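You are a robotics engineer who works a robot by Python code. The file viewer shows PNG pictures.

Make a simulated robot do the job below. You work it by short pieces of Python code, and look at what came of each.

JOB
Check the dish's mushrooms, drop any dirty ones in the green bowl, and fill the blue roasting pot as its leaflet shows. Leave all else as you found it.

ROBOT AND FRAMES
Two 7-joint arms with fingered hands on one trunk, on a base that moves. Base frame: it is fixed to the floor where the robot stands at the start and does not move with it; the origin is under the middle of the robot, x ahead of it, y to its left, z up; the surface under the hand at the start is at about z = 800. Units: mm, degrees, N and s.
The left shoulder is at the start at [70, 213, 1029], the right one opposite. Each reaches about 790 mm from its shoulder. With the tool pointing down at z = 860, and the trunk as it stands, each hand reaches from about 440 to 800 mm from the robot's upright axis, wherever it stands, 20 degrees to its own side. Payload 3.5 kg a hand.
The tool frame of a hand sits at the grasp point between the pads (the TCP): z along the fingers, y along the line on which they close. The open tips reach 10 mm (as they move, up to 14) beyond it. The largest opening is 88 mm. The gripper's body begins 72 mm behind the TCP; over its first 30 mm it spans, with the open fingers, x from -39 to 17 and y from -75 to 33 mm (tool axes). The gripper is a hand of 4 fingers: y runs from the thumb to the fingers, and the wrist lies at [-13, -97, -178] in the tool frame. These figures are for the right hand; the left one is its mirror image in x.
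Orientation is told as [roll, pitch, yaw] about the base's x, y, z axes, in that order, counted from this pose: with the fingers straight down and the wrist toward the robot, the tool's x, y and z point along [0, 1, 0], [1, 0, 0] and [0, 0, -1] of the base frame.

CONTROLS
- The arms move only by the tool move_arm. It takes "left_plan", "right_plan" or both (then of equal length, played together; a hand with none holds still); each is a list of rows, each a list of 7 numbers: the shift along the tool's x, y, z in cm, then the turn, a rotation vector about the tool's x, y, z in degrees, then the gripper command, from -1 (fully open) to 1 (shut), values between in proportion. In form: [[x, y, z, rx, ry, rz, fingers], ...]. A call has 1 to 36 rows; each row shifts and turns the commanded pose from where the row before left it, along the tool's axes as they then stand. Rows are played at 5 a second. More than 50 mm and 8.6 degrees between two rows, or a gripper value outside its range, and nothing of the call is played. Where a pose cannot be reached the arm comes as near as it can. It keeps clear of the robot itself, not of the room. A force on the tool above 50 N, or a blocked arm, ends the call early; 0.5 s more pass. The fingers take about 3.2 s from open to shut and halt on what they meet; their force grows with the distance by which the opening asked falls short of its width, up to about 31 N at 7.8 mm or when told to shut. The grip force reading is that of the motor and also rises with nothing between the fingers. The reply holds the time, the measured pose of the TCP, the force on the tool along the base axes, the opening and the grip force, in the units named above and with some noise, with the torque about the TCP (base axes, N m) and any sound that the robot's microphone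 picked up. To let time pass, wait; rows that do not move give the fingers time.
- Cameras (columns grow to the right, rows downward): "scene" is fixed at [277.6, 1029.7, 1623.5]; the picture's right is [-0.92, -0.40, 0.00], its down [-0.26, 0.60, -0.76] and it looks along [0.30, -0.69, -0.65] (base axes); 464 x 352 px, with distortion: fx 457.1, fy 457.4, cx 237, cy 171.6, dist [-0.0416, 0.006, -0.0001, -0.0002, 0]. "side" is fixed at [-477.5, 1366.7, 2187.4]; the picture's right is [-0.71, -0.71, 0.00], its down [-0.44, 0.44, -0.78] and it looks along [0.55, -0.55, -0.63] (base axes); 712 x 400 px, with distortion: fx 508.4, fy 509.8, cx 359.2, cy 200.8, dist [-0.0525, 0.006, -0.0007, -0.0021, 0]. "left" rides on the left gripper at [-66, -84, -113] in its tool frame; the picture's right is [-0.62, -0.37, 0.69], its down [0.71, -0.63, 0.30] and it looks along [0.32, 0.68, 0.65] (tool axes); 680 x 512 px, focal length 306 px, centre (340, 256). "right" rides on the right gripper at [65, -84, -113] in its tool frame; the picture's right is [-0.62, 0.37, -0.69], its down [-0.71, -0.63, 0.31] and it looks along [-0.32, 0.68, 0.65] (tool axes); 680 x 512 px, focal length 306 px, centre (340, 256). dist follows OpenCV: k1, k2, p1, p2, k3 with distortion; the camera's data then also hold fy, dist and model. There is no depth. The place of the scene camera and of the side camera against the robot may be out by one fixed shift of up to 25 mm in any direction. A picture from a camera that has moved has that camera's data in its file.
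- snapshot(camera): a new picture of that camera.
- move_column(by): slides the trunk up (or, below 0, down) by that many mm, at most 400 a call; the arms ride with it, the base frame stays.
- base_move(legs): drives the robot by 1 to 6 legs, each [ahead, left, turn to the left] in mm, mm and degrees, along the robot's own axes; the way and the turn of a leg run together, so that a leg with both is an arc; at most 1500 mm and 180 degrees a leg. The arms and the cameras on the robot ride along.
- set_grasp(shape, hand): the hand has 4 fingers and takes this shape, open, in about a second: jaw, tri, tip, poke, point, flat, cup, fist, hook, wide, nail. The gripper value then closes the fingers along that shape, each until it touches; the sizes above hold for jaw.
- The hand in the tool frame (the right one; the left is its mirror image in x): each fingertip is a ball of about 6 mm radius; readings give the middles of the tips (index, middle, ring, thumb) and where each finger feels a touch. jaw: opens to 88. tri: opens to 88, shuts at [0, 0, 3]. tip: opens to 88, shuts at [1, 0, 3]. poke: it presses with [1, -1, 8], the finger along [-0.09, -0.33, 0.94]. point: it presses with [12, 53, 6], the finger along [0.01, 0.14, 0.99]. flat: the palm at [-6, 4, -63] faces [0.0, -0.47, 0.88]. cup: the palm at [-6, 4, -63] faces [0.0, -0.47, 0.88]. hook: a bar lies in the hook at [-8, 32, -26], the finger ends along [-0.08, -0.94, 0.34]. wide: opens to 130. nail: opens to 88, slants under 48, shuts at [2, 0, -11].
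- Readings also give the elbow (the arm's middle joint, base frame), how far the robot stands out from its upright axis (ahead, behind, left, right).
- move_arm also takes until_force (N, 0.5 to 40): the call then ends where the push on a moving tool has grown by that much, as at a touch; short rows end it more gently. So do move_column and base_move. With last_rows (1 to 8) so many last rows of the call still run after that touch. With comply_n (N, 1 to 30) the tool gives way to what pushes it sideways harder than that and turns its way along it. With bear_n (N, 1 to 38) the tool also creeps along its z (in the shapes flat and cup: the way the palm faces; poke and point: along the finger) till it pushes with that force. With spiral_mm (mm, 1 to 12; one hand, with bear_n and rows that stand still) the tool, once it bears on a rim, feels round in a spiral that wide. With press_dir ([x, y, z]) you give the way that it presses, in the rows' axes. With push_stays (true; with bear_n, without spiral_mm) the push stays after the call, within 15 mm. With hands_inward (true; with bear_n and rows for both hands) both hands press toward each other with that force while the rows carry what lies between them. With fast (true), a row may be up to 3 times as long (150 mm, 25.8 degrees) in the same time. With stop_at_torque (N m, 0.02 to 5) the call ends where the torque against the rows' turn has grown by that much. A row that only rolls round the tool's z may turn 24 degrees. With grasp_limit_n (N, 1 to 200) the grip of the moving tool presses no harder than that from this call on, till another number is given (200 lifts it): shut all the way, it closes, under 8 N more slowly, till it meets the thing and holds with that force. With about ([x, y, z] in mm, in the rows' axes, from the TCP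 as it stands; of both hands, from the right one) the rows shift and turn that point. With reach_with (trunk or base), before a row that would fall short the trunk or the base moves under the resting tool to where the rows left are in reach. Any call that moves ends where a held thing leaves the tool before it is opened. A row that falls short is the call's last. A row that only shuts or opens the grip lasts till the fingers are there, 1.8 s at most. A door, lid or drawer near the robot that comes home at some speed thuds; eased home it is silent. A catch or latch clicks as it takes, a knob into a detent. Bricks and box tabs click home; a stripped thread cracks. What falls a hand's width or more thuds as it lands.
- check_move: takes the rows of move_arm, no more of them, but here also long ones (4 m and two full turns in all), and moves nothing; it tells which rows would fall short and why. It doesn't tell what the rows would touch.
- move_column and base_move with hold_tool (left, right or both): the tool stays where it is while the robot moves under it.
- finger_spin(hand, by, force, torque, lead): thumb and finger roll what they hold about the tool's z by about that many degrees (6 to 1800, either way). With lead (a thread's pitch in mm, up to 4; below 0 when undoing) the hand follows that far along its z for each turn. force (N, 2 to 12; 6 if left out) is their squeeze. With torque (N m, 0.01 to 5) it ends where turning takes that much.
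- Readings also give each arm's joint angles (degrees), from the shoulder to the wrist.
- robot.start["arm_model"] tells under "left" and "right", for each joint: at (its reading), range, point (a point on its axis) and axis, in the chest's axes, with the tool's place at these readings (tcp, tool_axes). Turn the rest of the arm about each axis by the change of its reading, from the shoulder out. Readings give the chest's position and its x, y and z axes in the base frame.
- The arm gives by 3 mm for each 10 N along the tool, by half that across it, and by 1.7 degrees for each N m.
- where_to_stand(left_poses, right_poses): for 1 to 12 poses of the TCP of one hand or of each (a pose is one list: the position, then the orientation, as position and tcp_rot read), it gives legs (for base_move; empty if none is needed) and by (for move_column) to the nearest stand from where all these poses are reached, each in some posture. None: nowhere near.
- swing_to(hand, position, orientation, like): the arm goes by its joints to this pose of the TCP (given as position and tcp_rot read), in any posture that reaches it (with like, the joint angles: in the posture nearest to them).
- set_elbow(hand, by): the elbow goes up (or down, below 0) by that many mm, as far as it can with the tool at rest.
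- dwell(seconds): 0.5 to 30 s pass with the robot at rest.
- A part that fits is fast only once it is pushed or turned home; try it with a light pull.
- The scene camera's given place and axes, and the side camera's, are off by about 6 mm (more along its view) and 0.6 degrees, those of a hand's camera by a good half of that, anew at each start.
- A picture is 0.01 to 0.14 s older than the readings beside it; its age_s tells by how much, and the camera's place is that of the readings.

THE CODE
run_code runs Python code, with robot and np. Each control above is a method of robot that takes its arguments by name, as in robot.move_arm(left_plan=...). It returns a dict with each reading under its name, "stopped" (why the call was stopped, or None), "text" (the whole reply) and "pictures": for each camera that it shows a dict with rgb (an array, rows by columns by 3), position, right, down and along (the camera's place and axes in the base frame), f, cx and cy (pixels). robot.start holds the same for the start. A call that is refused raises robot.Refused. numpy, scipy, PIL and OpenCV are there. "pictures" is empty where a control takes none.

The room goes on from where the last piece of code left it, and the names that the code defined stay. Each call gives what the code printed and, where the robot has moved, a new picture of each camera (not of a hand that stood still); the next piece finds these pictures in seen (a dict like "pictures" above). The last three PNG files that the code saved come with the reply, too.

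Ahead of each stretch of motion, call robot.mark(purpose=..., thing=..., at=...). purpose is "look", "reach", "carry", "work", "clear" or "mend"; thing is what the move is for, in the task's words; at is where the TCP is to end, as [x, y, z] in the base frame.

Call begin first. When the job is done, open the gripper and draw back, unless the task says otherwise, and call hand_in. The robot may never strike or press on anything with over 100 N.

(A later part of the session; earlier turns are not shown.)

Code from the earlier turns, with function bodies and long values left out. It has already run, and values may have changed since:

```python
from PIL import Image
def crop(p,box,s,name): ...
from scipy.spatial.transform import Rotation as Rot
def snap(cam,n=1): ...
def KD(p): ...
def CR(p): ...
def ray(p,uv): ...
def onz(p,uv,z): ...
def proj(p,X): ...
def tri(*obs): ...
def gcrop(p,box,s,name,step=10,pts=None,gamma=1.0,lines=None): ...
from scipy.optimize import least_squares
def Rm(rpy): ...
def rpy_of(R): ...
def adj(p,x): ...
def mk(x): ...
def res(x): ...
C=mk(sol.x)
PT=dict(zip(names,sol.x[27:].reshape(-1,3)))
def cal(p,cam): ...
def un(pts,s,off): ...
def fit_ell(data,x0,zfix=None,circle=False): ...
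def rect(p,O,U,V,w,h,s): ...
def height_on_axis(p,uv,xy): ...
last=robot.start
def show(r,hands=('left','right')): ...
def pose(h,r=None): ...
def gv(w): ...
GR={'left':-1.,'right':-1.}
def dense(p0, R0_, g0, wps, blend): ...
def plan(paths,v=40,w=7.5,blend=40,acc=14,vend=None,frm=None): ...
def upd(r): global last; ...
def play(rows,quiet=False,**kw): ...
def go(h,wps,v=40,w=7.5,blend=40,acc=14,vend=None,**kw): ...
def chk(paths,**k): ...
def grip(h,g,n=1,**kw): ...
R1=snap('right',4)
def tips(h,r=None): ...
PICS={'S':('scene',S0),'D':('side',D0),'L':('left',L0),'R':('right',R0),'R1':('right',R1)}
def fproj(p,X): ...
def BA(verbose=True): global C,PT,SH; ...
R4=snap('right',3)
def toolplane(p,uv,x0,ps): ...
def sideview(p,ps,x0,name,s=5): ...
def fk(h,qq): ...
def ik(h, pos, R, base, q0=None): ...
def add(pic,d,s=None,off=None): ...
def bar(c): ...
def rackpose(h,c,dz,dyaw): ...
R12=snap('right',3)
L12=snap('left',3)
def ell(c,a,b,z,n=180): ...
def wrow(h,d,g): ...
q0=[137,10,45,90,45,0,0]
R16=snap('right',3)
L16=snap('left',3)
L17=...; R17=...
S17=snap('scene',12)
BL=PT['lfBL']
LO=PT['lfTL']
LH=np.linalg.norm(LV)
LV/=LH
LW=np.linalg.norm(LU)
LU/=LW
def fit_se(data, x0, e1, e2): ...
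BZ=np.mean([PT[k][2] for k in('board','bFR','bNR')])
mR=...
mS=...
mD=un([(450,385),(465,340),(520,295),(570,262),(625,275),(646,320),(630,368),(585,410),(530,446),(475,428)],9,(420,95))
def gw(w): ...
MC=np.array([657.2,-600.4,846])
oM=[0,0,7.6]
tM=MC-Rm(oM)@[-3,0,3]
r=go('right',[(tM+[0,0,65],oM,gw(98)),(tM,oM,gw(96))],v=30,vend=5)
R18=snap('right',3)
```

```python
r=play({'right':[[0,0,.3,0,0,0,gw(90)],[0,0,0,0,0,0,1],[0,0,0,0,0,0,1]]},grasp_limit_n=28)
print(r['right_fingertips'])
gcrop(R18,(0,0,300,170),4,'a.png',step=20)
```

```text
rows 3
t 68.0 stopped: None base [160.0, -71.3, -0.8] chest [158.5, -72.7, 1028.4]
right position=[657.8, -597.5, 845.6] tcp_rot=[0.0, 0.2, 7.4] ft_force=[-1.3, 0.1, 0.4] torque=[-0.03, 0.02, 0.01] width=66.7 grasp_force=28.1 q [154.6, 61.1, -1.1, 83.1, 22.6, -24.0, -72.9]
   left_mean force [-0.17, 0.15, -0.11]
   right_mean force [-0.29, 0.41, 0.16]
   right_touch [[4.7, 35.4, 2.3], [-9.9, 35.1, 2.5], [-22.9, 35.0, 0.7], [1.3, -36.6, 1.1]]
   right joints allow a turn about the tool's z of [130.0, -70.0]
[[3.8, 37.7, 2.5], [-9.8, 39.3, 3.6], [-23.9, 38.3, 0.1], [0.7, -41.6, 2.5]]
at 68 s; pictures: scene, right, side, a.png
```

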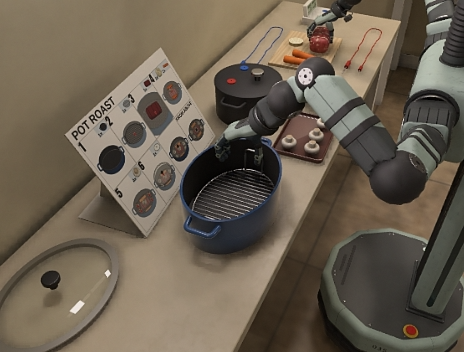

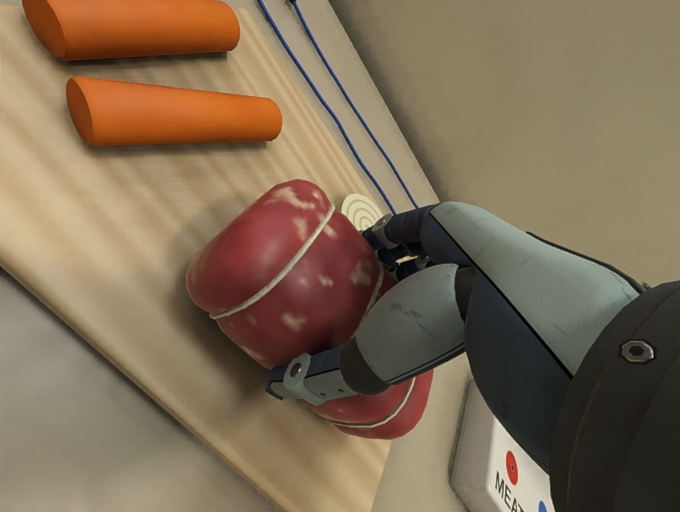

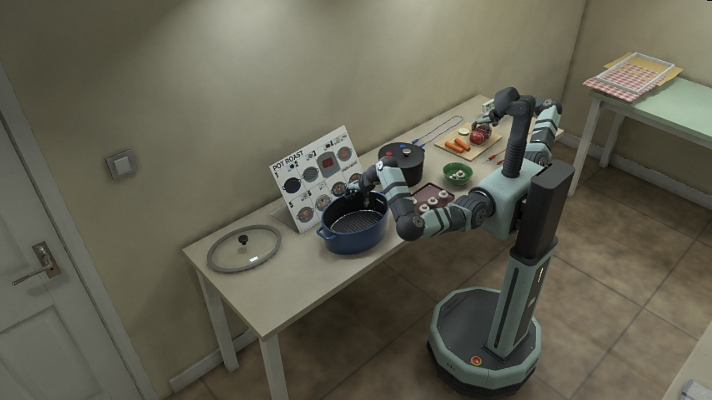

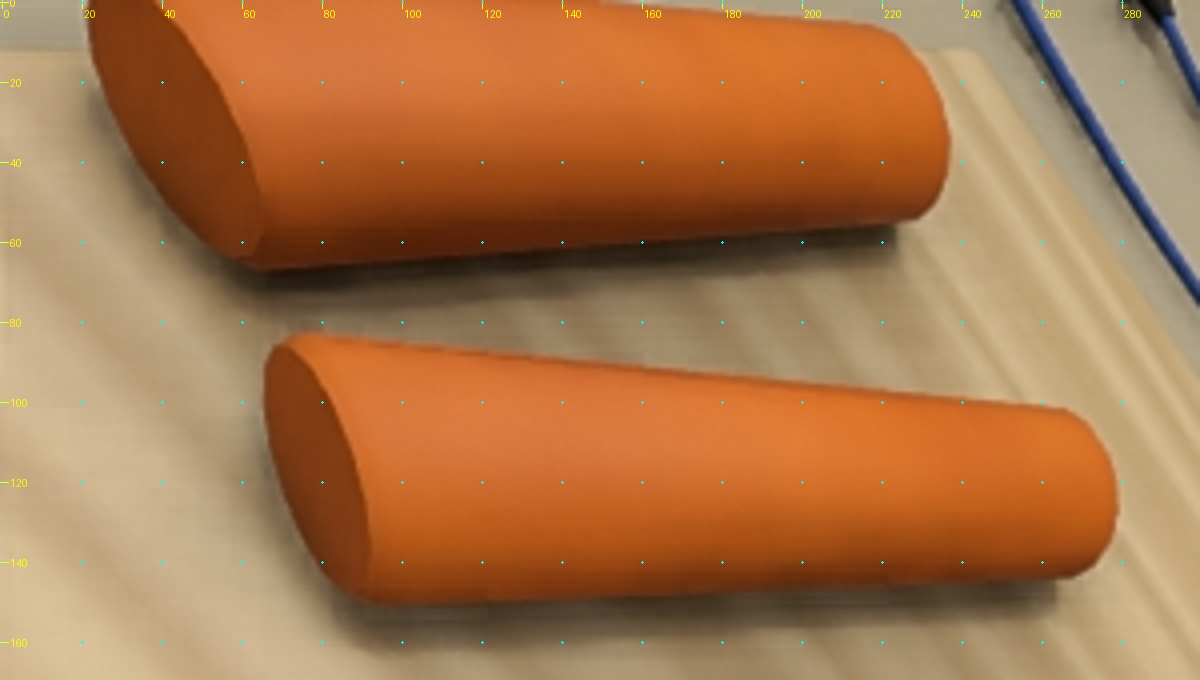

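```python
c18=cal(R18,'right')
def fit_cyl(data,x0):
    rays=[(ray(p,uv),w) for p,uvs,w in data for uv in uvs]
    def f(x):
        c=x[:3];r0,hl,th=x[3:6];a=np.array([np.cos(np.radians(th)),np.sin(np.radians(th)),0]);r=[]
        for (o,d),w in rays:
            X=o+d*((c-o)@d+np.linspace(-70,70,1401)[:,None])-c;u=X@a;q=np.c_[np.linalg.norm(X-u[:,None]*a,axis=1)-r0,np.abs(u)-hl]
            r.append(w*(np.minimum(q.max(1),0)+np.linalg.norm(np.maximum(q,0),axis=1)).min())
        r.append((c[2]-r0-813)*.5);return np.array(r)
    s=least_squares(f,x0);return s.x,s.fun
c1=fit_cyl([(c18,un([(88,30),(110,115),(170,210),(255,269),(600,245),(910,220),(950,150),(930,70),(880,27),(700,8)],4,(0,0)),1),
 (C['R17'],un([(5,186),(160,132),(315,80),(365,105),(386,155),(370,177),(200,250),(10,330)],3.2,(0,85)),1),
 (C['R'],un([(722,268),(760,256),(803,295),(795,480),(785,625),(740,620),(700,585),(710,420)],5,(330,360)),.4)],[700,-435,826,13,50,0]);print(*c1)
c2=fit_cyl([(c18,un([(264,390),(280,490),(320,570),(380,604),(700,591),(1060,578),(1117,510),(1105,445),(1060,407),(700,372),(310,333)],4,(0,0)),1),
 (C['R17'],un([(15,394),(250,337),(462,286),(500,310),(512,350),(495,373),(300,435),(78,502),(35,470)],3.2,(0,85)),1),
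 (C['R'],un([(830,393),(880,428),(863,580),(830,742),(790,733),(755,695)],5,(330,360)),.4)],[685,-485,826,13,50,-12]);print(*c2)
poses={'onion':([754,-594,825],[0,0,-35]),'onionH':([740,-560,920],[0,0,-35]),'car1':([698,-432,825],[0,0,0]),'car2':([685,-480,825],[0,0,-13]),'meatP':([622,322,850],[0,0,0]),'meatH':([622,322,975],[0,0,0]),'onP':([622,320,890],[0,0,50]),'carF':([688,320,832],[0,0,90]),'carFH':([688,320,950],[0,0,90]),'carN':([556,320,832],[0,0,90])}
for b in [(170,90,20),(170,120,20),(170,60,30),(170,100,30),(200,100,25),(200,130,15)]:
    print(b,{k:(lambda a:(a[1],int(a[0][1]),int(a[0][3]),int(a[0][4])))(ik('right',*v,(*b,1030),q0)) for k,v in poses.items()})
```

```text
[ 697.8 -434.2  826.    12.5   49.3   -0.6] [-0.1  0.2 -0.1 -0.4 -0.3 -0.6 -0.4  0.   0.4  0.8 -0.4 -0.3 -0.5  0.2 -0.3  0.8  0.6  0.1  0.2  0.4 -0.2 -0.3 -0.3 -0.1 -0.1  0.2  0.3]
[ 682.7 -482.9  826.4   12.4   49.1  -15.3] [ 0.   0.3  0.  -0.3 -0.4 -0.2 -0.3 -0.1  0.6  0.5  0.5 -0.8 -0.6 -0.5  0.3 -0.1  0.3  0.6  0.1  0.   0.5 -0.1 -0.5 -0.5 -0.3 -0.1  0.5]
(170, 90, 20) {'onion': (0.0, 74, 28, 23), 'onionH': (0.0, 52, 54, -18), 'car1': (0.0, 44, 85, -51), 'car2': (0.0, 47, 81, -47), 'meatP': (0.0, -20, 81, 71), 'meatH': (0.0, -20, 75, 70), 'onP': (0.0, 6, 97, 48), 'carF': (0.0, 7, 75, 17), 'carFH': (0.0, 7, 70, 23), 'carN': (0.0, 10, 103, 26)}
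(170, 120, 20) {'onion': (9.6, 75, 11, 0), 'onionH': (0.0, 68, 23, 42), 'car1': (0.0, 50, 76, -51), 'car2': (0.0, 52, 72, -47), 'meatP': (0.0, -15, 91, 68), 'meatH': (0.0, -14, 85, 68), 'onP': (0.0, 11, 104, 47), 'carF': (0.0, 12, 81, 14), 'carFH': (0.0, 13, 77, 23), 'carN': (0.0, 15, 110, 24)}
(170, 60, 30) {'onion': (0.0, 70, 41, -35), 'onionH': (0.0, 53, 57, -47), 'car1': (0.0, 48, 89, -63), 'car2': (0.0, 51, 85, -62), 'meatP': (0.0, -15, 85, 69), 'meatH': (0.0, -15, 79, 69), 'onP': (0.0, 11, 102, 48), 'carF': (0.0, 15, 82, 13), 'carFH': (0.0, 16, 78, 24), 'carN': (0.0, 16, 107, 25)}
(170, 100, 30) {'onion': (1.2, 87, 11, 0), 'onionH': (0.0, 66, 32, -49), 'car1': (0.0, 55, 77, -66), 'car2': (0.0, 59, 71, -64), 'meatP': (0.0, -10, 98, 66), 'meatH': (0.0, -8, 92, 66), 'onP': (0.0, 18, 110, 49), 'carF': (0.0, 20, 90, 10), 'carFH': (0.0, 23, 86, 23), 'carN': (0.0, 24, 115, 27)}
(200, 100, 25) {'onion': (0.0, 74, 32, -32), 'onionH': (0.0, 56, 49, -49), 'car1': (0.0, 50, 85, -64), 'car2': (0.0, 53, 80, -62), 'meatP': (0.0, -16, 96, 69), 'meatH': (0.0, -14, 90, 68), 'onP': (0.0, 11, 110, 50), 'carF': (0.0, 15, 91, 13), 'carFH': (0.0, 18, 87, 27), 'carN': (0.0, 17, 115, 28)}
(200, 130, 15) {'onion': (2.8, 71, 11, 0), 'onionH': (0.0, 67, 32, 46), 'car1': (0.0, 47, 80, -49), 'car2': (0.0, 49, 76, -45), 'meatP': (0.0, -19, 93, 71), 'meatH': (0.0, -17, 87, 69), 'onP': (0.0, 6, 106, 49), 'carF': (0.0, 9, 85, 18), 'carFH': (0.0, 10, 80, 27), 'carN': (0.0, 11, 112, 27)}
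at 68 s; pictures: none, as the robot has not moved
```

```python
CAR=[c1[0],c2[0]]
paths={'right':[([657,-595,960],oM),([655,-400,998],[0,0,-5]),([662,-67,998],[0,0,-28])]}
rows=plan(paths,v=36,blend=60,acc=8);t=robot.check_move(right_plan=rows['right'])['text'];print(t)
if t.startswith('every row'):
    robot.mark(purpose='carry',thing='meat',at=[622,322,851])
    r=play(rows)
    R19=snap('right',3)
```

```text
every row is in reach
right fingertips at the last pose, as now bent (base frame): [[695.0, -82.0, 996.0], [689.0, -95.0, 996.0], [683.0, -107.0, 999.0], [623.0, -48.0, 996.0]]
rows 22
t 73.5 stopped: None base [160.0, -71.3, -0.8] chest [161.4, -71.2, 1029.8]
right position=[658.8, -67.5, 999.6] tcp_rot=[-0.1, -0.3, -27.8] ft_force=[1.0, -0.2, -5.9] torque=[0.03, -0.02, 0.01] width=67.0 grasp_force=28.0 q [152.6, -14.5, 50.3, 85.9, 62.5, -32.7, 25.6]
   right_touch [[4.3, 36.0, 2.2], [-9.2, 35.8, 3.0], [-23.4, 36.3, 0.8], [0.0, -37.4, 2.2]]
   right joints allow a turn about the tool's z of [0.0, -180.0]
at 73 s; pictures: scene, right, side
```

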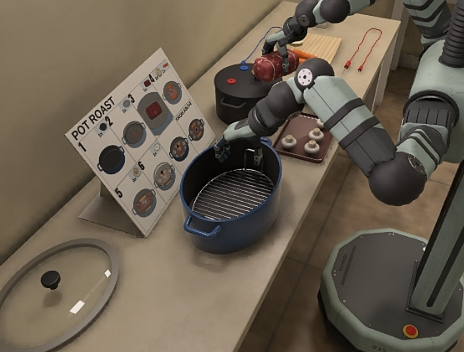

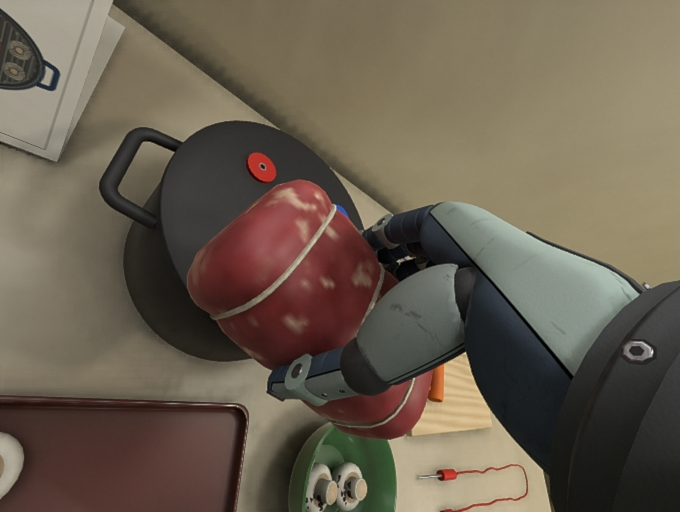

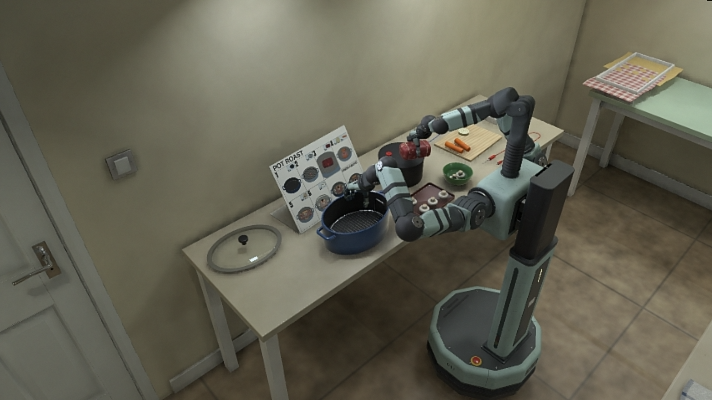

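```python
r=upd(robot.base_move(legs=[[63,123,30.8]]));show(r)
R20=snap('right',3);c20=cal(R20,'right')
gcrop(R20,(0,0,680,512),1.9,'a.png',step=20,gamma=.7,pts=proj(c20,ell((621.7,319.3),148.5,107.5,913)))
cl=cal(L17,'left')
print('rack',*fit_ell([(cl,[(371,340),(385,290),(425,238),(470,207),(530,186),(575,185),(640,232),(655,270),(385,412),(420,441),(480,452)]),(cal(L16,'left'),[(230,160),(240,122),(275,91),(320,84),(370,105),(410,145),(437,195),(443,240),(380,316)]),(cal(R16,'right'),[(232,190),(260,138),(310,99),(355,88),(400,98),(438,150),(440,195),(223,250)])],[622,320,817,133,97,0]))
```

```text
t 76.8 stopped: None base [186.9, 62.8, 30.2] chest [186.4, 64.4, 1028.5]
left position=[348.3, 633.2, 983.6] tcp_rot=[0.2, 0.3, 30.3] ft_force=[-0.5, 0.2, 0.2] torque=[0.0, 0.0, 0.02] width=59.8 grasp_force=0.1 q [171.0, 76.6, 43.0, 110.0, 83.4, -7.2, -60.4]
right position=[612.1, 323.9, 997.9] tcp_rot=[-0.1, -0.1, 3.5] ft_force=[-0.2, -0.3, -5.0] torque=[-0.01, -0.01, 0.01] width=66.4 grasp_force=28.1 q [145.1, -10.8, 60.4, 82.1, 76.5, -24.8, 19.0]
   right_touch [[5.3, 35.4, 2.3], [-9.5, 35.5, 2.9], [-24.2, 36.1, 1.0], [-0.7, -37.3, 1.9]]
rack [619.4 314.  818.2 134.6  98.3   1.9] [ 0.4  2.5  1.1 -0.7  0.5  2.3  0.7  2.1  3.2  1.8  1.1 -3.3  0.1  0.6  1.8 -0.5 -2.5 -1.4 -0.7 -0.3 -2.   0.8  1.1  0.1 -0.9 -2.5 -2.2 -3.1]
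at 77 s; pictures: scene, right, left, side, a.png
```

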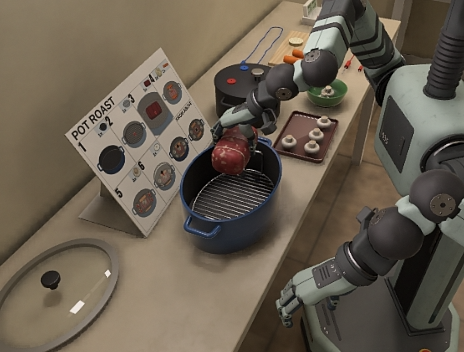

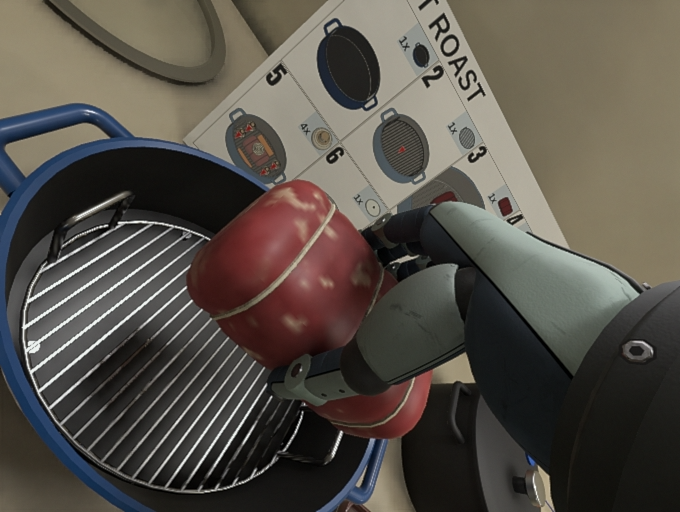

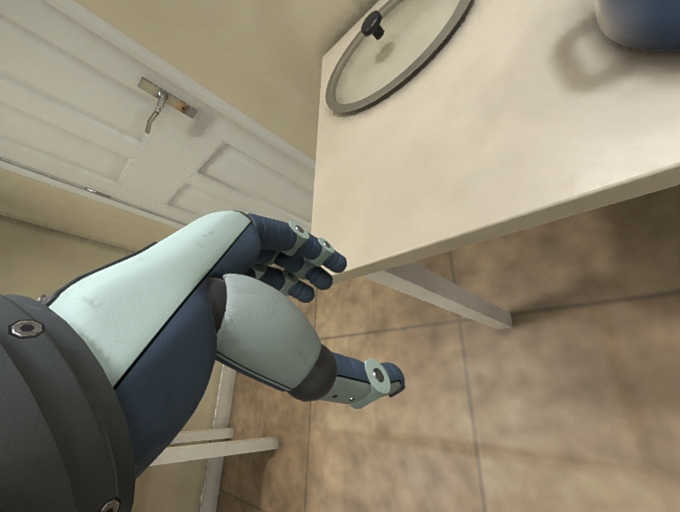

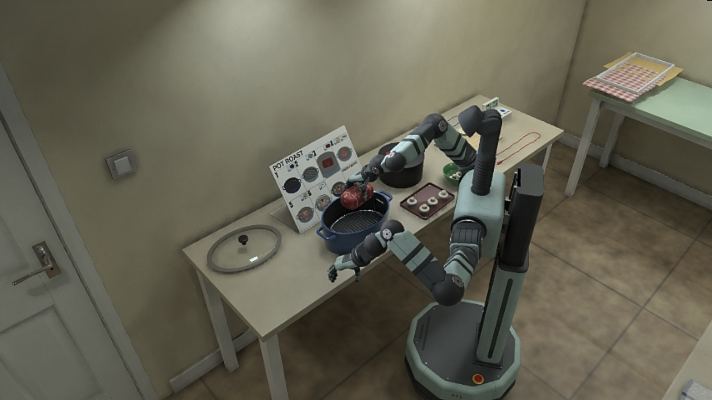

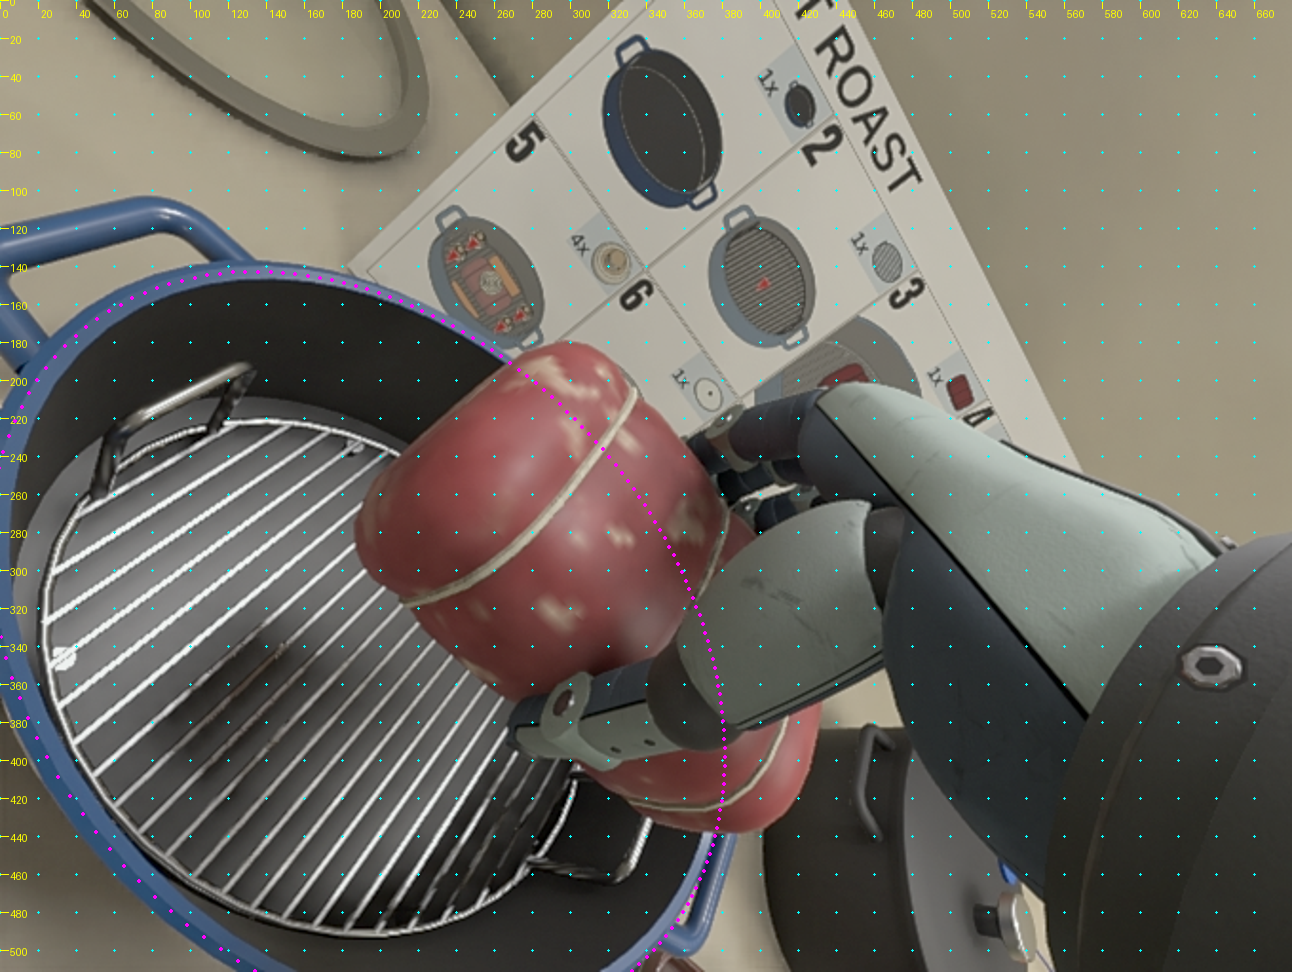

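```python
rk=fit_ell([(c20,un([(44,620),(55,560),(100,492),(160,445),(260,421),(360,438),(60,712),(113,810),(195,880),(280,920),(380,936),(470,912),(530,865),(572,790)],1.9,(0,0)))],[622,320,817,133,97,0],zfix=817);print('rack',*rk)
pt=fit_ell([(c20,un([(5,470),(50,375),(130,305),(260,270),(400,298),(490,350),(10,640),(60,770),(140,875),(250,960),(710,850),(680,915),(630,965)],1.9,(0,0)))],[622,320,913,148,107,0],zfix=912);print('pot',*pt)
PC=np.array([621.5,318.5,0])
tg=PC+[0.7,3,858]
paths={'right':[(tg+[0,0,85],[0,0,0]),(tg,[0,0,0])]}
rows=plan(paths,v=26,blend=40,acc=8,vend=5);t=robot.check_move(right_plan=rows['right']+[[0,0,1,0,0,0,1]])['text'];print(t)
if t.startswith('every row'):
    r=play(rows)
    r=go('right',[(tg+[0,0,-13],[0,0,0])],v=2.5,until_force=5)
```

```text
rack [ 618.5  317.3 6257.3  132.5   97.7   -0. ] [ 0.6  0.6 -0.8 -0.3  0.3  0.1 -0.   0.2 -0.6 -0.6  0.5  0.4 -0.2 -0.1]
pot [ 623.   319.2 6735.8  148.6  107.7   -0.3] [ 0.  -0.5 -0.6  0.7  1.  -1.2 -0.1  0.4  0.4 -0.   0.2  0.6 -1. ]
every row is in reach
right fingertips at the last pose, as now bent (base frame): [[661.0, 328.0, 846.0], [662.0, 314.0, 846.0], [662.0, 299.0, 849.0], [582.0, 323.0, 846.0]]
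rows 10
t 79.1 stopped: None base [187.0, 62.9, 30.2] chest [186.8, 64.0, 1028.6]
right position=[621.4, 321.9, 859.6] tcp_rot=[-0.2, 0.0, 0.2] ft_force=[0.4, -0.1, -5.2] torque=[0.0, 0.02, -0.02] width=66.4 grasp_force=28.0 q [131.5, -14.3, 52.7, 91.2, 67.8, -11.6, 37.4]
   right_touch [[5.1, 35.9, 1.7], [-8.9, 34.6, 1.8], [-22.6, 35.5, 0.0], [1.5, -37.1, 2.9]]
   right joints allow a turn about the tool's z of [0.0, -230.0]
rows 7
t 81.1 stopped: stopped in row 7 (right hand): the force on the tool changed by as much as was asked; the commanded pose now lies on the row's line, as far along as the tool got base [187.0, 62.9, 30.1] chest [186.6, 64.0, 1028.6]
right position=[623.1, 321.0, 851.8] tcp_rot=[0.0, -0.2, -0.3] ft_force=[0.4, 0.4, -2.0] torque=[-0.01, 0.06, -0.01] width=66.3 grasp_force=28.0 q [130.4, -14.8, 51.9, 90.9, 67.5, -10.7, 38.4]
   right_touch [[5.0, 36.8, 1.5], [-8.6, 35.3, 2.0], [-23.5, 35.0, 0.2], [0.4, -36.6, 0.7]]
   right joints allow a turn about the tool's z of [0.0, -240.0]
   stopped in row 7 (right hand) the force on the tool changed by as much as was asked; the commanded pose now lies on the row's line, as far along as the tool got
at 81 s; pictures: scene, right, side
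```

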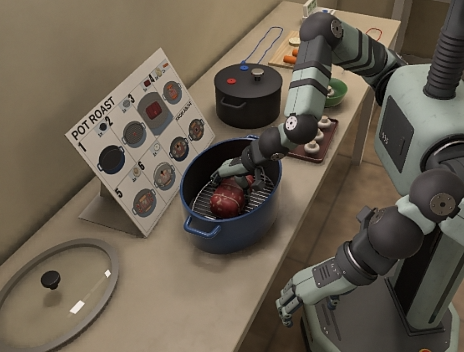

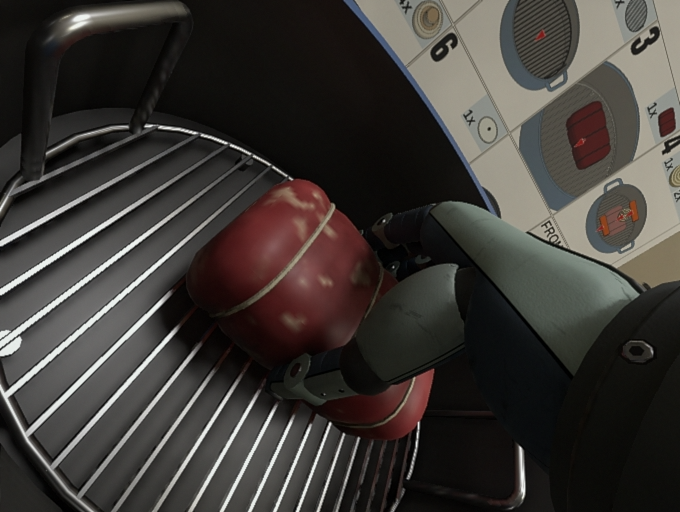

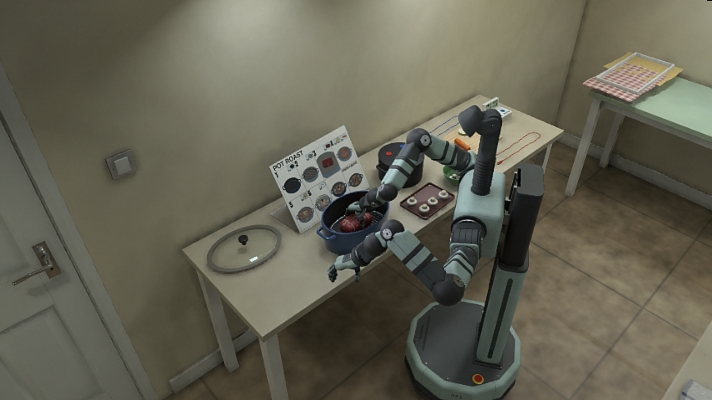

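```python
robot.mark(purpose='clear',thing='meat',at=[622,321,960])
r=grip('right',gw(94),1)
R21=snap('right',4);gcrop(R21,(500,40,680,270),5,'a.png',step=0,gamma=.7)
def hand_sph(w):
    I=lambda ws,vs:np.array([np.interp(w,ws,[v[j] for v in vs]) for j in range(2)])
    W=[9.5,40,88,130];S=[]
    def chain(x,pts,rs):
        for (a,b),(ra,rb) in zip(zip(pts,pts[1:]),zip(rs,rs[1:])):
            for t in np.linspace(0,1,4): S.append([x,*(np.array(a)*(1-t)+np.array(b)*t),ra*(1-t)+rb*t])
    tip=I([9.5,40,88,98,130],[(9,3),(26,3),(50,2),(54,0),(70,-11)])
    chain(5,[tip,I(W,[(18.5,-6),(33.6,-8),(42.6,-12),(60,-22)]),I(W,[(28,-25),(40,-27),(37,-30),(46,-35)]),(22,-58)],[6.3,7,7.5,8.5])
    chain(-9,[tip,I(W,[(20,-6),(36,-7),(54,-12),(62,-22)]),I(W,[(32,-26),(45,-30),(52,-35),(50,-40)]),(24,-63)],[6.3,7,7.5,8.5])
    chain(-23,[tip-[0,3],I(W,[(17,-8),(35,-9),(49,-14),(60,-23)]),I(W,[(28,-26),(42,-29),(45,-33),(46,-37)]),(21,-60)],[6.3,7,7.5,8.5])
    chain(0,[I([9.5,40,88,98,130],[(-14,3),(-26,3),(-50,1),(-54,-1),(-70,-12)]),I(W,[(-21.7,-12.4),(-33,-14),(-43.4,-13.6),(-59,-25)]),I(W,[(-28,-40),(-34,-41),(-33,-40),(-42,-46)]),(-22,-75)],[6.5,7.5,11,13])
    for x in(-27,-16,-5,5): chain(x,[(20,-65),(-10,-85),(-38,-103)],[12,13,14])
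    ax=np.array([0,-.605,-.796]);e1=np.array([1.,0,0]);e2=np.cross(ax,e1)
    for s in(4,22):
        for a in np.linspace(0,2*np.pi,12,endpoint=False): S.append([*(np.array([-13,-47,-112])+ax*s+26*(np.cos(a)*e1+np.sin(a)*e2)),9])
    S+=[[-13,-97,-178,40],[68,-91,-120,20],[45,-78,-122,7],[28,-68,-122,7]]
    return np.array(S)
tt=np.linspace(0,2*np.pi,360);RING=np.c_[622+107.5*np.cos(tt),319+147.5*np.sin(tt)]
from scipy.spatial import cKDTree
RT=cKDTree(RING)
uu,vv=np.meshgrid(np.linspace(-np.pi/2,np.pi/2,90),np.linspace(0,2*np.pi,160));dd=np.c_[(np.cos(uu)*np.cos(vv)).ravel(),np.sin(uu).ravel(),(np.cos(uu)*np.sin(vv)).ravel()]
F=((np.abs(dd[:,0])**2.7+np.abs(dd[:,2])**2.7)**(5.5/2.7)+np.abs(dd[:,1])**5.5)**(1/5.5);MEATP=dd/F[:,None]*[36.5,64,32.8];MEATC=np.array([622.3,318,851.5]);MT=cKDTree(MEATP+MEATC)
def seg(X,a,b):
    a=np.array(a,float);d=np.array(b,float)-a;t=np.clip((X-a)@d/(d@d),0,1);return np.linalg.norm(X-a-t[:,None]*d,axis=1)
def clear(pos,R,w,onion=False,extra=()):
    S=hand_sph(w) if np.ndim(w)==0 else w;X=pos+S[:,:3]@R.T;o={}
    d=RT.query(X[:,:2])[0];o['wall']=np.hypot(d,np.maximum(X[:,2]-911,0))-3
    q=(X-MEATC)/[36.5,64,32.8];ins=((np.abs(q[:,0])**2.7+np.abs(q[:,2])**2.7)**(5.5/2.7)+np.abs(q[:,1])**5.5)<1
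    o['meat']=MT.query(X)[0]*np.where(ins,-1,1)
    o['handle']=np.min([seg(X,a,b) for y in(190,445) for a,b in[((595,y,817),(595,y,887)),((642,y,817),(642,y,887)),((595,y,887),(642,y,887))]],0)-3
    o['rack']=X[:,2]-819
    if onion:
        q=np.c_[np.linalg.norm(X[:,:2]-MEATC[:2],axis=1)-28,np.abs(X[:,2]-891)-6.5];o['onion']=np.minimum(q.max(1),0)+np.linalg.norm(np.maximum(q,0),axis=1)
    for i,(a,b,r_) in enumerate(extra): o['x%d'%i]=seg(X,a,b)-r_
    return {k:round(float((v-S[:,3]).min()),1) for k,v in o.items()}
for v in(-66,66,63):
    for roll in(-20,-15,-10,-5,0,5,10,15):
        R=Rm([0,0,90])@Rot.from_euler('y',roll,degrees=True).as_matrix();c=np.array([622+v,318.5,831.5]);p=c-R@[-2,0,2]
        print(v,roll,clear(p,R,99,True),clear(p,R,112,True))
```

```text
rows 1
t 82.6 stopped: None base [187.0, 62.9, 30.2] chest [186.0, 64.1, 1028.8]
right position=[622.4, 321.4, 850.2] tcp_rot=[0.1, -0.5, -0.3] ft_force=[-0.3, -0.2, -0.2] torque=[-0.02, 0.02, 0.03] width=91.7 grasp_force=0.0 q [130.2, -14.9, 51.8, 90.9, 67.5, -10.5, 38.5]
   left_mean force [0.23, 0.09, -0.05]
   right_mean force [0.09, 0.06, -0.28]
   right joints allow a turn about the tool's z of [0.0, -240.0]
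-66 -20 {'wall': -11.0, 'meat': 8.6, 'handle': 65.7, 'rack': 6.0, 'onion': 29.2} {'wall': -11.0, 'meat': 11.9, 'handle': 60.0, 'rack': 10.2, 'onion': 29.2}
-66 -15 {'wall': -3.8, 'meat': 7.8, 'handle': 65.5, 'rack': 6.7, 'onion': 23.3} {'wall': -3.8, 'meat': 10.7, 'handle': 59.6, 'rack': 11.0, 'onion': 23.3}
-66 -10 {'wall': 3.8, 'meat': 7.0, 'handle': 65.2, 'rack': 7.3, 'onion': 17.2} {'wall': 3.8, 'meat': 8.8, 'handle': 59.2, 'rack': 11.7, 'onion': 17.2}
-66 -5 {'wall': 11.4, 'meat': 5.6, 'handle': 65.1, 'rack': 7.9, 'onion': 10.7} {'wall': 11.4, 'meat': 6.5, 'handle': 58.9, 'rack': 12.4, 'onion': 10.7}
-66 0 {'wall': 16.5, 'meat': 3.4, 'handle': 64.9, 'rack': 8.5, 'onion': 4.2} {'wall': 14.3, 'meat': 3.9, 'handle': 58.6, 'rack': 13.0, 'onion': 4.2}
-66 5 {'wall': 16.8, 'meat': 0.6, 'handle': 63.9, 'rack': 7.9, 'onion': -2.4} {'wall': 14.9, 'meat': 0.9, 'handle': 58.4, 'rack': 12.4, 'onion': -2.4}
-66 10 {'wall': 17.0, 'meat': -2.7, 'handle': 61.0, 'rack': 7.3, 'onion': -8.8} {'wall': 15.5, 'meat': -2.6, 'handle': 58.3, 'rack': 11.7, 'onion': -8.8}
-66 15 {'wall': 17.3, 'meat': -6.6, 'handle': 58.6, 'rack': 5.9, 'onion': -13.6} {'wall': 16.2, 'meat': -6.6, 'handle': 58.2, 'rack': 10.2, 'onion': -13.6}
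66 -20 {'wall': 6.2, 'meat': 2.5, 'handle': 30.4, 'rack': 6.0, 'onion': -4.8} {'wall': 5.5, 'meat': 2.6, 'handle': 30.4, 'rack': 10.2, 'onion': -4.8}
66 -15 {'wall': 5.2, 'meat': 6.2, 'handle': 35.3, 'rack': 6.7, 'onion': 1.3} {'wall': 4.2, 'meat': 6.3, 'handle': 35.3, 'rack': 11.0, 'onion': 1.3}
66 -10 {'wall': 4.4, 'meat': 9.9, 'handle': 41.5, 'rack': 7.3, 'onion': 7.6} {'wall': 3.1, 'meat': 10.1, 'handle': 41.5, 'rack': 11.7, 'onion': 7.6}
66 -5 {'wall': 3.7, 'meat': 13.0, 'handle': 47.7, 'rack': 7.9, 'onion': 13.9} {'wall': 2.1, 'meat': 13.4, 'handle': 47.7, 'rack': 12.4, 'onion': 13.9}
66 0 {'wall': 0.5, 'meat': 15.8, 'handle': 53.3, 'rack': 8.5, 'onion': 20.2} {'wall': 0.5, 'meat': 16.3, 'handle': 53.3, 'rack': 13.0, 'onion': 20.2}
66 5 {'wall': -6.1, 'meat': 17.8, 'handle': 58.3, 'rack': 7.9, 'onion': 26.5} {'wall': -6.1, 'meat': 18.8, 'handle': 58.3, 'rack': 12.4, 'onion': 26.5}
66 10 {'wall': -13.6, 'meat': 19.3, 'handle': 62.5, 'rack': 7.3, 'onion': 32.7} {'wall': -13.6, 'meat': 20.7, 'handle': 62.5, 'rack': 11.7, 'onion': 32.7}
66 15 {'wall': -13.5, 'meat': 20.2, 'handle': 66.3, 'rack': 5.9, 'onion': 38.9} {'wall': -13.5, 'meat': 22.2, 'handle': 66.3, 'rack': 10.2, 'onion': 38.9}
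63 -20 {'wall': 9.0, 'meat': -0.3, 'handle': 31.3, 'rack': 6.0, 'onion': -7.6} {'wall': 8.3, 'meat': -0.3, 'handle': 31.3, 'rack': 10.2, 'onion': -7.6}
63 -15 {'wall': 8.1, 'meat': 3.4, 'handle': 35.7, 'rack': 6.7, 'onion': -1.5} {'wall': 7.1, 'meat': 3.5, 'handle': 35.7, 'rack': 11.0, 'onion': -1.5}
63 -10 {'wall': 7.3, 'meat': 7.1, 'handle': 41.5, 'rack': 7.3, 'onion': 4.8} {'wall': 5.9, 'meat': 7.3, 'handle': 41.5, 'rack': 11.7, 'onion': 4.8}
63 -5 {'wall': 6.6, 'meat': 10.1, 'handle': 47.7, 'rack': 7.9, 'onion': 11.1} {'wall': 4.9, 'meat': 10.4, 'handle': 47.7, 'rack': 12.4, 'onion': 11.1}
63 0 {'wall': 3.5, 'meat': 12.8, 'handle': 53.3, 'rack': 8.5, 'onion': 17.4} {'wall': 3.5, 'meat': 13.3, 'handle': 53.3, 'rack': 13.0, 'onion': 17.4}
63 5 {'wall': -3.2, 'meat': 14.9, 'handle': 58.3, 'rack': 7.9, 'onion': 23.6} {'wall': -3.2, 'meat': 15.8, 'handle': 58.3, 'rack': 12.4, 'onion': 23.6}
63 10 {'wall': -11.1, 'meat': 16.3, 'handle': 62.5, 'rack': 7.3, 'onion': 29.8} {'wall': -11.1, 'meat': 17.8, 'handle': 62.5, 'rack': 11.7, 'onion': 29.8}
63 15 {'wall': -15.0, 'meat': 17.2, 'handle': 66.0, 'rack': 5.9, 'onion': 35.9} {'wall': -15.0, 'meat': 19.3, 'handle': 66.0, 'rack': 10.2, 'onion': 35.9}
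at 83 s; pictures: scene, right, side, a.png
```

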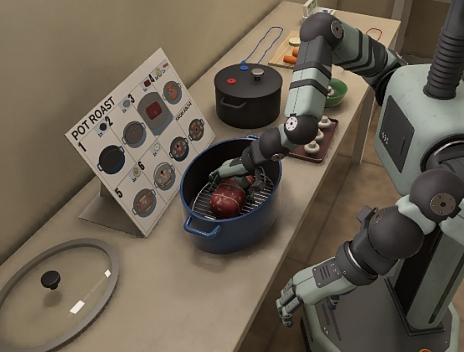

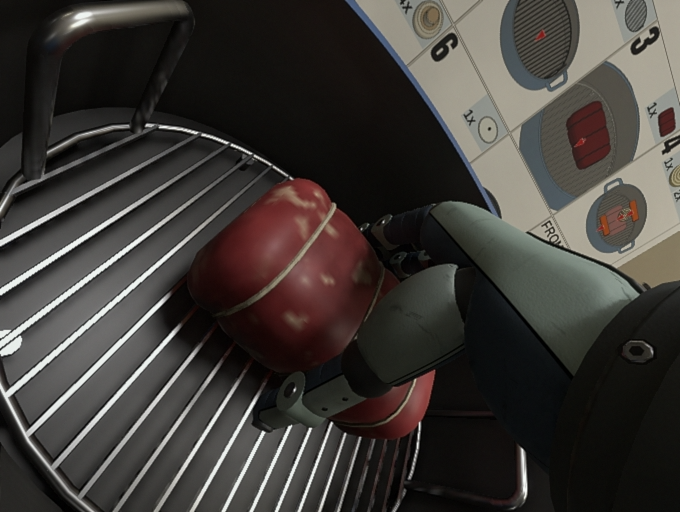

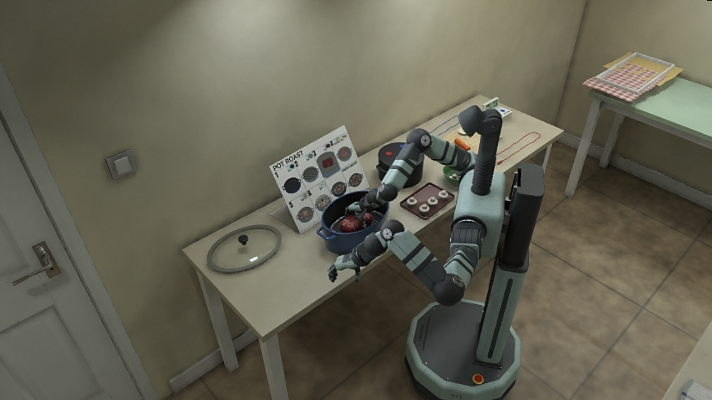

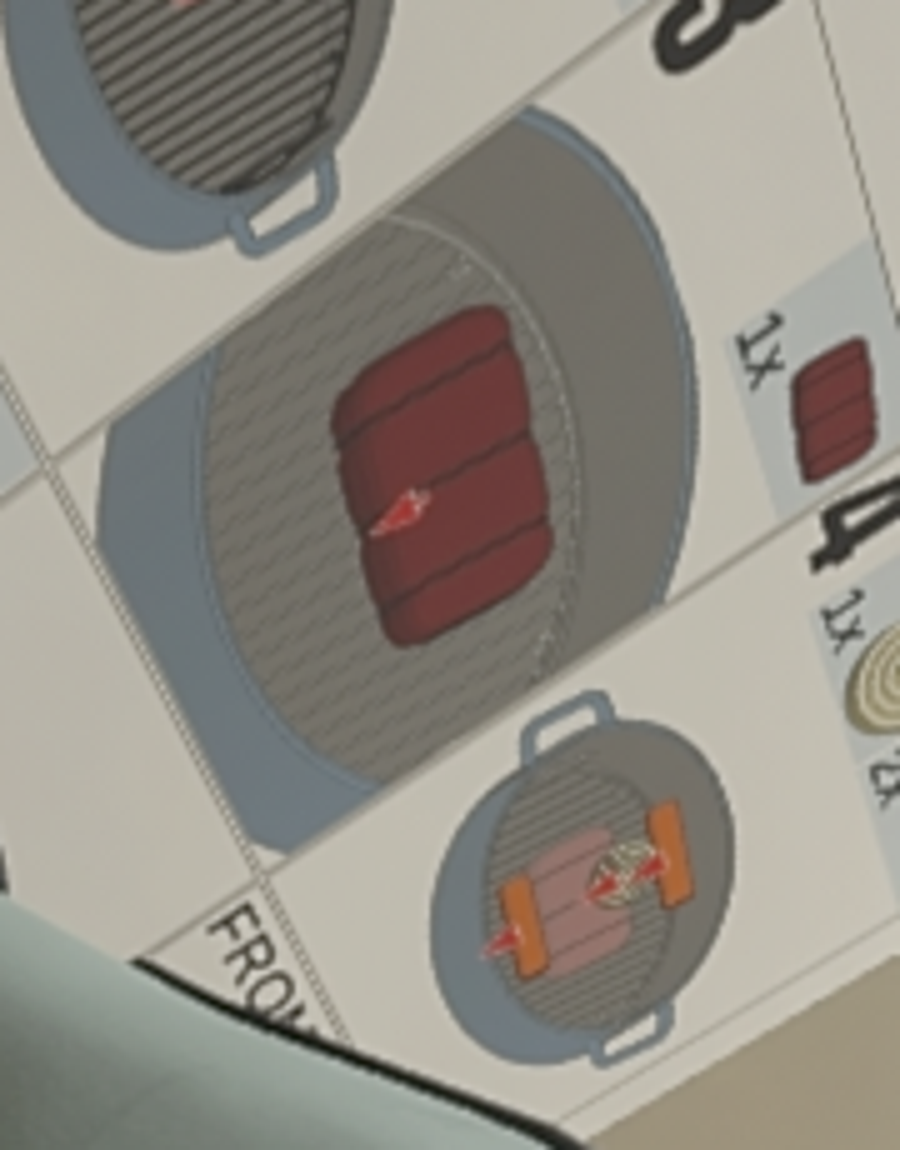

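```python
ON=np.array([754,-594,826.6])
wp=[([622,321,965],[0,0,0],gw(92)),([665,-60,985],[0,0,-5],gw(85)),([700,-430,960],[0,0,-25],gw(80)),(ON+[0,0,70],[0,0,-35],gw(78)),(ON+[0,0,-4],[0,0,-35])]
chk({'right':wp},v=44,blend=[40,100,100,40])
```

```text
29 rows: right hand would fall short: row 12, 13, 14, 15, 16, 17, 18, 19, 20, 21, 22, 23, 24, 25 (row 12: joint 1, 5 at its end (1 is at the shoulder); short by 17.0 mm and 0.0 degrees; another posture of the arm reaches the last pose; with reach_with the robot looks for a place from which the rows are in reach)
right fingertips at the last pose, as now bent (base frame): [[802.0, -619.0, 816.0], [794.0, -630.0, 815.0], [786.0, -643.0, 818.0], [713.0, -562.0, 818.0]]
at 83 s; pictures: scene, side
```

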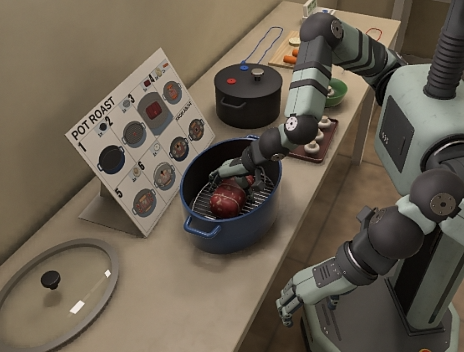

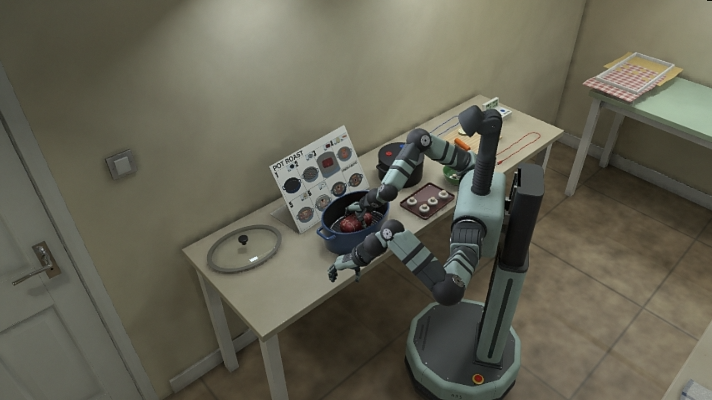

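```python
print('black knob',tri((cal(R1,'right'),(531,198)),(cal(R4,'right'),(547,90)),(C['S'],(257.3,71))))
for mid,pit in [((760,-90,1005),0),((800,-90,1005),0),((780,-90,1005),-12),((700,-80,960),0),((740,-90,1000),-20)]:
    wp=[([622,321,965],[0,0,0],gw(92)),([mid[0]-10,mid[1]+110,mid[2]],[0,pit,8],gw(85)),([mid[0]+10,mid[1]-130,mid[2]],[0,pit,-12],gw(80)),(ON+[0,0,70],[0,0,-35],gw(78)),(ON+[0,0,-4],[0,0,-35])]
    print(mid,pit);chk({'right':wp},v=44,blend=[40,80,80,40])
```

```text
black knob (array([722.5, -97.5, 949.6]), [0.1, 0.7, 0.6])
(760, -90, 1005) 0
29 rows: right hand would fall short: row 14, 15, 16, 17, 18, 19, 20, 21, 22, 23, 24, 25 (row 14: joint 1, 5 at its end (1 is at the shoulder); short by 32.0 mm and 3.0 degrees; another posture of the arm reaches the last pose; with reach_with the robot looks for a place from which the rows are in reach)
right fingertips at the last pose, as now bent (base frame): [[802.0, -619.0, 817.0], [794.0, -630.0, 816.0], [786.0, -643.0, 819.0], [713.0, -562.0, 818.0]]
(800, -90, 1005) 0
29 rows: right hand would fall short: row 15, 16, 17, 18, 19, 20, 21, 22, 23, 24, 25 (row 15: joint 1, 5 at its end (1 is at the shoulder); short by 12.0 mm and 1.0 degrees; another posture of the arm reaches the last pose; with reach_with the robot looks for a place from which the rows are in reach)
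right fingertips at the last pose, as now bent (base frame): [[802.0, -619.0, 817.0], [794.0, -630.0, 816.0], [786.0, -642.0, 819.0], [713.0, -562.0, 819.0]]
(780, -90, 1005) -12
29 rows: right hand would fall short: row 14, 15, 16, 17, 18, 19, 20, 21, 22, 23, 24, 25 (row 14: joint 1, 5 at its end (1 is at the shoulder); short by 23.0 mm and 2.0 degrees; another posture of the arm reaches the last pose; with reach_with the robot looks for a place from which the rows are in reach)
right fingertips at the last pose, as now bent (base frame): [[803.0, -619.0, 816.0], [795.0, -630.0, 815.0], [786.0, -642.0, 818.0], [713.0, -562.0, 818.0]]
(700, -80, 960) 0
28 rows: right hand would fall short: row 13, 14, 15, 16, 17, 18, 19, 20, 21, 22, 23, 24, 25 (row 13: joint 1, 5 at its end (1 is at the shoulder); short by 43.0 mm and 3.0 degrees; another posture of the arm reaches the last pose; with reach_with the robot looks for a place from which the rows are in reach)
right fingertips at the last pose, as now bent (base frame): [[802.0, -619.0, 817.0], [794.0, -630.0, 816.0], [786.0, -643.0, 819.0], [713.0, -562.0, 818.0]]
(740, -90, 1000) -20
29 rows: right hand would fall short: row 13, 14, 15, 16, 17, 18, 19, 20, 21, 22, 23, 24, 25 (row 13: joint 1, 5 at its end (1 is at the shoulder); short by 32.0 mm and 2.0 degrees; another posture of the arm reaches the last pose; with reach_with the robot looks for a place from which the rows are in reach)
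right fingertips at the last pose, as now bent (base frame): [[802.0, -619.0, 816.0], [794.0, -630.0, 815.0], [786.0, -643.0, 818.0], [713.0, -562.0, 818.0]]
at 83 s; pictures: scene, side
```

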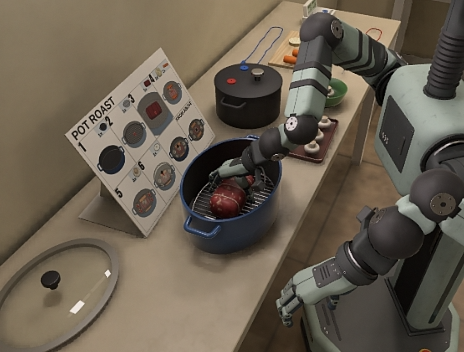

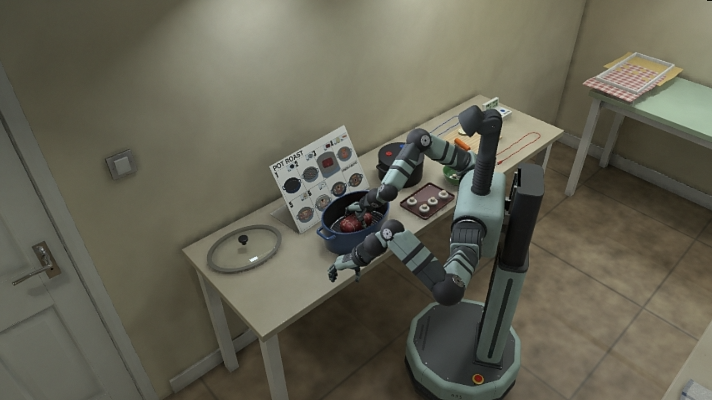

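```python
def emu(h,wp,dz=0,base=None,start=None,**k):
    # test a path as if the trunk were dz higher and the base at (x,y,heading); moves nothing
    b0=last['robot x, y, heading'];b=base or b0
    Rz=Rot.from_euler('z',b0[2]-b[2],degrees=True).as_matrix()
    T=lambda p:Rz@(np.array(p,float)-[b[0],b[1],dz])+[b0[0],b0[1],0]
    w2=[(T(w[0]),None if len(w)<2 or w[1] is None else Rz@(w[1] if np.ndim(w[1])==2 else Rm(w[1]))) for w in wp]
    rows=plan({h:w2},v=60,w=12,acc=100,**k)[h]
    print(len(rows),robot.check_move(**{h+'_plan':rows[:36]})['text'].split('\n')[0])
for dz in(80,140,200):
  for mid in[(700,-90,985),(780,-90,985)]:
    wp=[([622,321,965],[0,0,0]),([mid[0]-10,mid[1]+110,mid[2]],[0,0,8]),([mid[0]+10,mid[1]-130,mid[2]],[0,0,-12]),(ON+[0,0,70],[0,0,-40]),(ON+[0,0,-4],[0,0,-40])]
    print(dz,mid);emu('right',wp,dz)
```

```text
80 (700, -90, 985)
18 right hand would fall short: row 8, 9, 10, 11, 12, 13, 14, 15, 16, 17, 18 (row 8: joint 1, 5 at its end (1 is at the shoulder); short by 40.0 mm and 3.0 degrees; another posture of the arm reaches the last pose; with reach_with the robot looks for a place from which the rows are in reach)
80 (780, -90, 985)
19 right hand would fall short: row 10, 11, 12, 13, 14, 15, 16, 17, 18, 19 (row 10: joint 1, 5 at its end (1 is at the shoulder); short by 49.0 mm and 4.0 degrees; another posture of the arm reaches the last pose; with reach_with the robot looks for a place from which the rows are in reach)
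140 (700, -90, 985)
18 right hand would fall short: row 8, 9, 10, 11, 12, 13, 14, 15, 16, 17, 18 (row 8: joint 1, 5 at its end (1 is at the shoulder); short by 19.0 mm and 1.0 degrees; another posture of the arm reaches the last pose; with reach_with the robot looks for a place from which the rows are in reach)
140 (780, -90, 985)
18 right hand would fall short: row 9, 10, 11, 12, 13, 14, 15, 16, 17, 18 (row 9: joint 1, 5 at its end (1 is at the shoulder); short by 3.0 mm and 0.0 degrees; another posture of the arm reaches the last pose; with reach_with the robot looks for a place from which the rows are in reach)
200 (700, -90, 985)
19 right hand would fall short: row 18, 19 (row 18: joint 1 at its end (1 is at the shoulder); short by 3.0 mm and 0.0 degrees; the last pose is in reach with the trunk moved by -50.0 mm; with reach_with the robot looks for a place from which the rows are in reach)
200 (780, -90, 985)
19 right hand would fall short: row 19 (row 19: joint 1 at its end (1 is at the shoulder); short by 42.0 mm and 0.0 degrees; the last pose is in reach with the trunk moved by -50.0 mm; with reach_with the robot looks for a place from which the rows are in reach)
at 83 s; pictures: scene, side
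```

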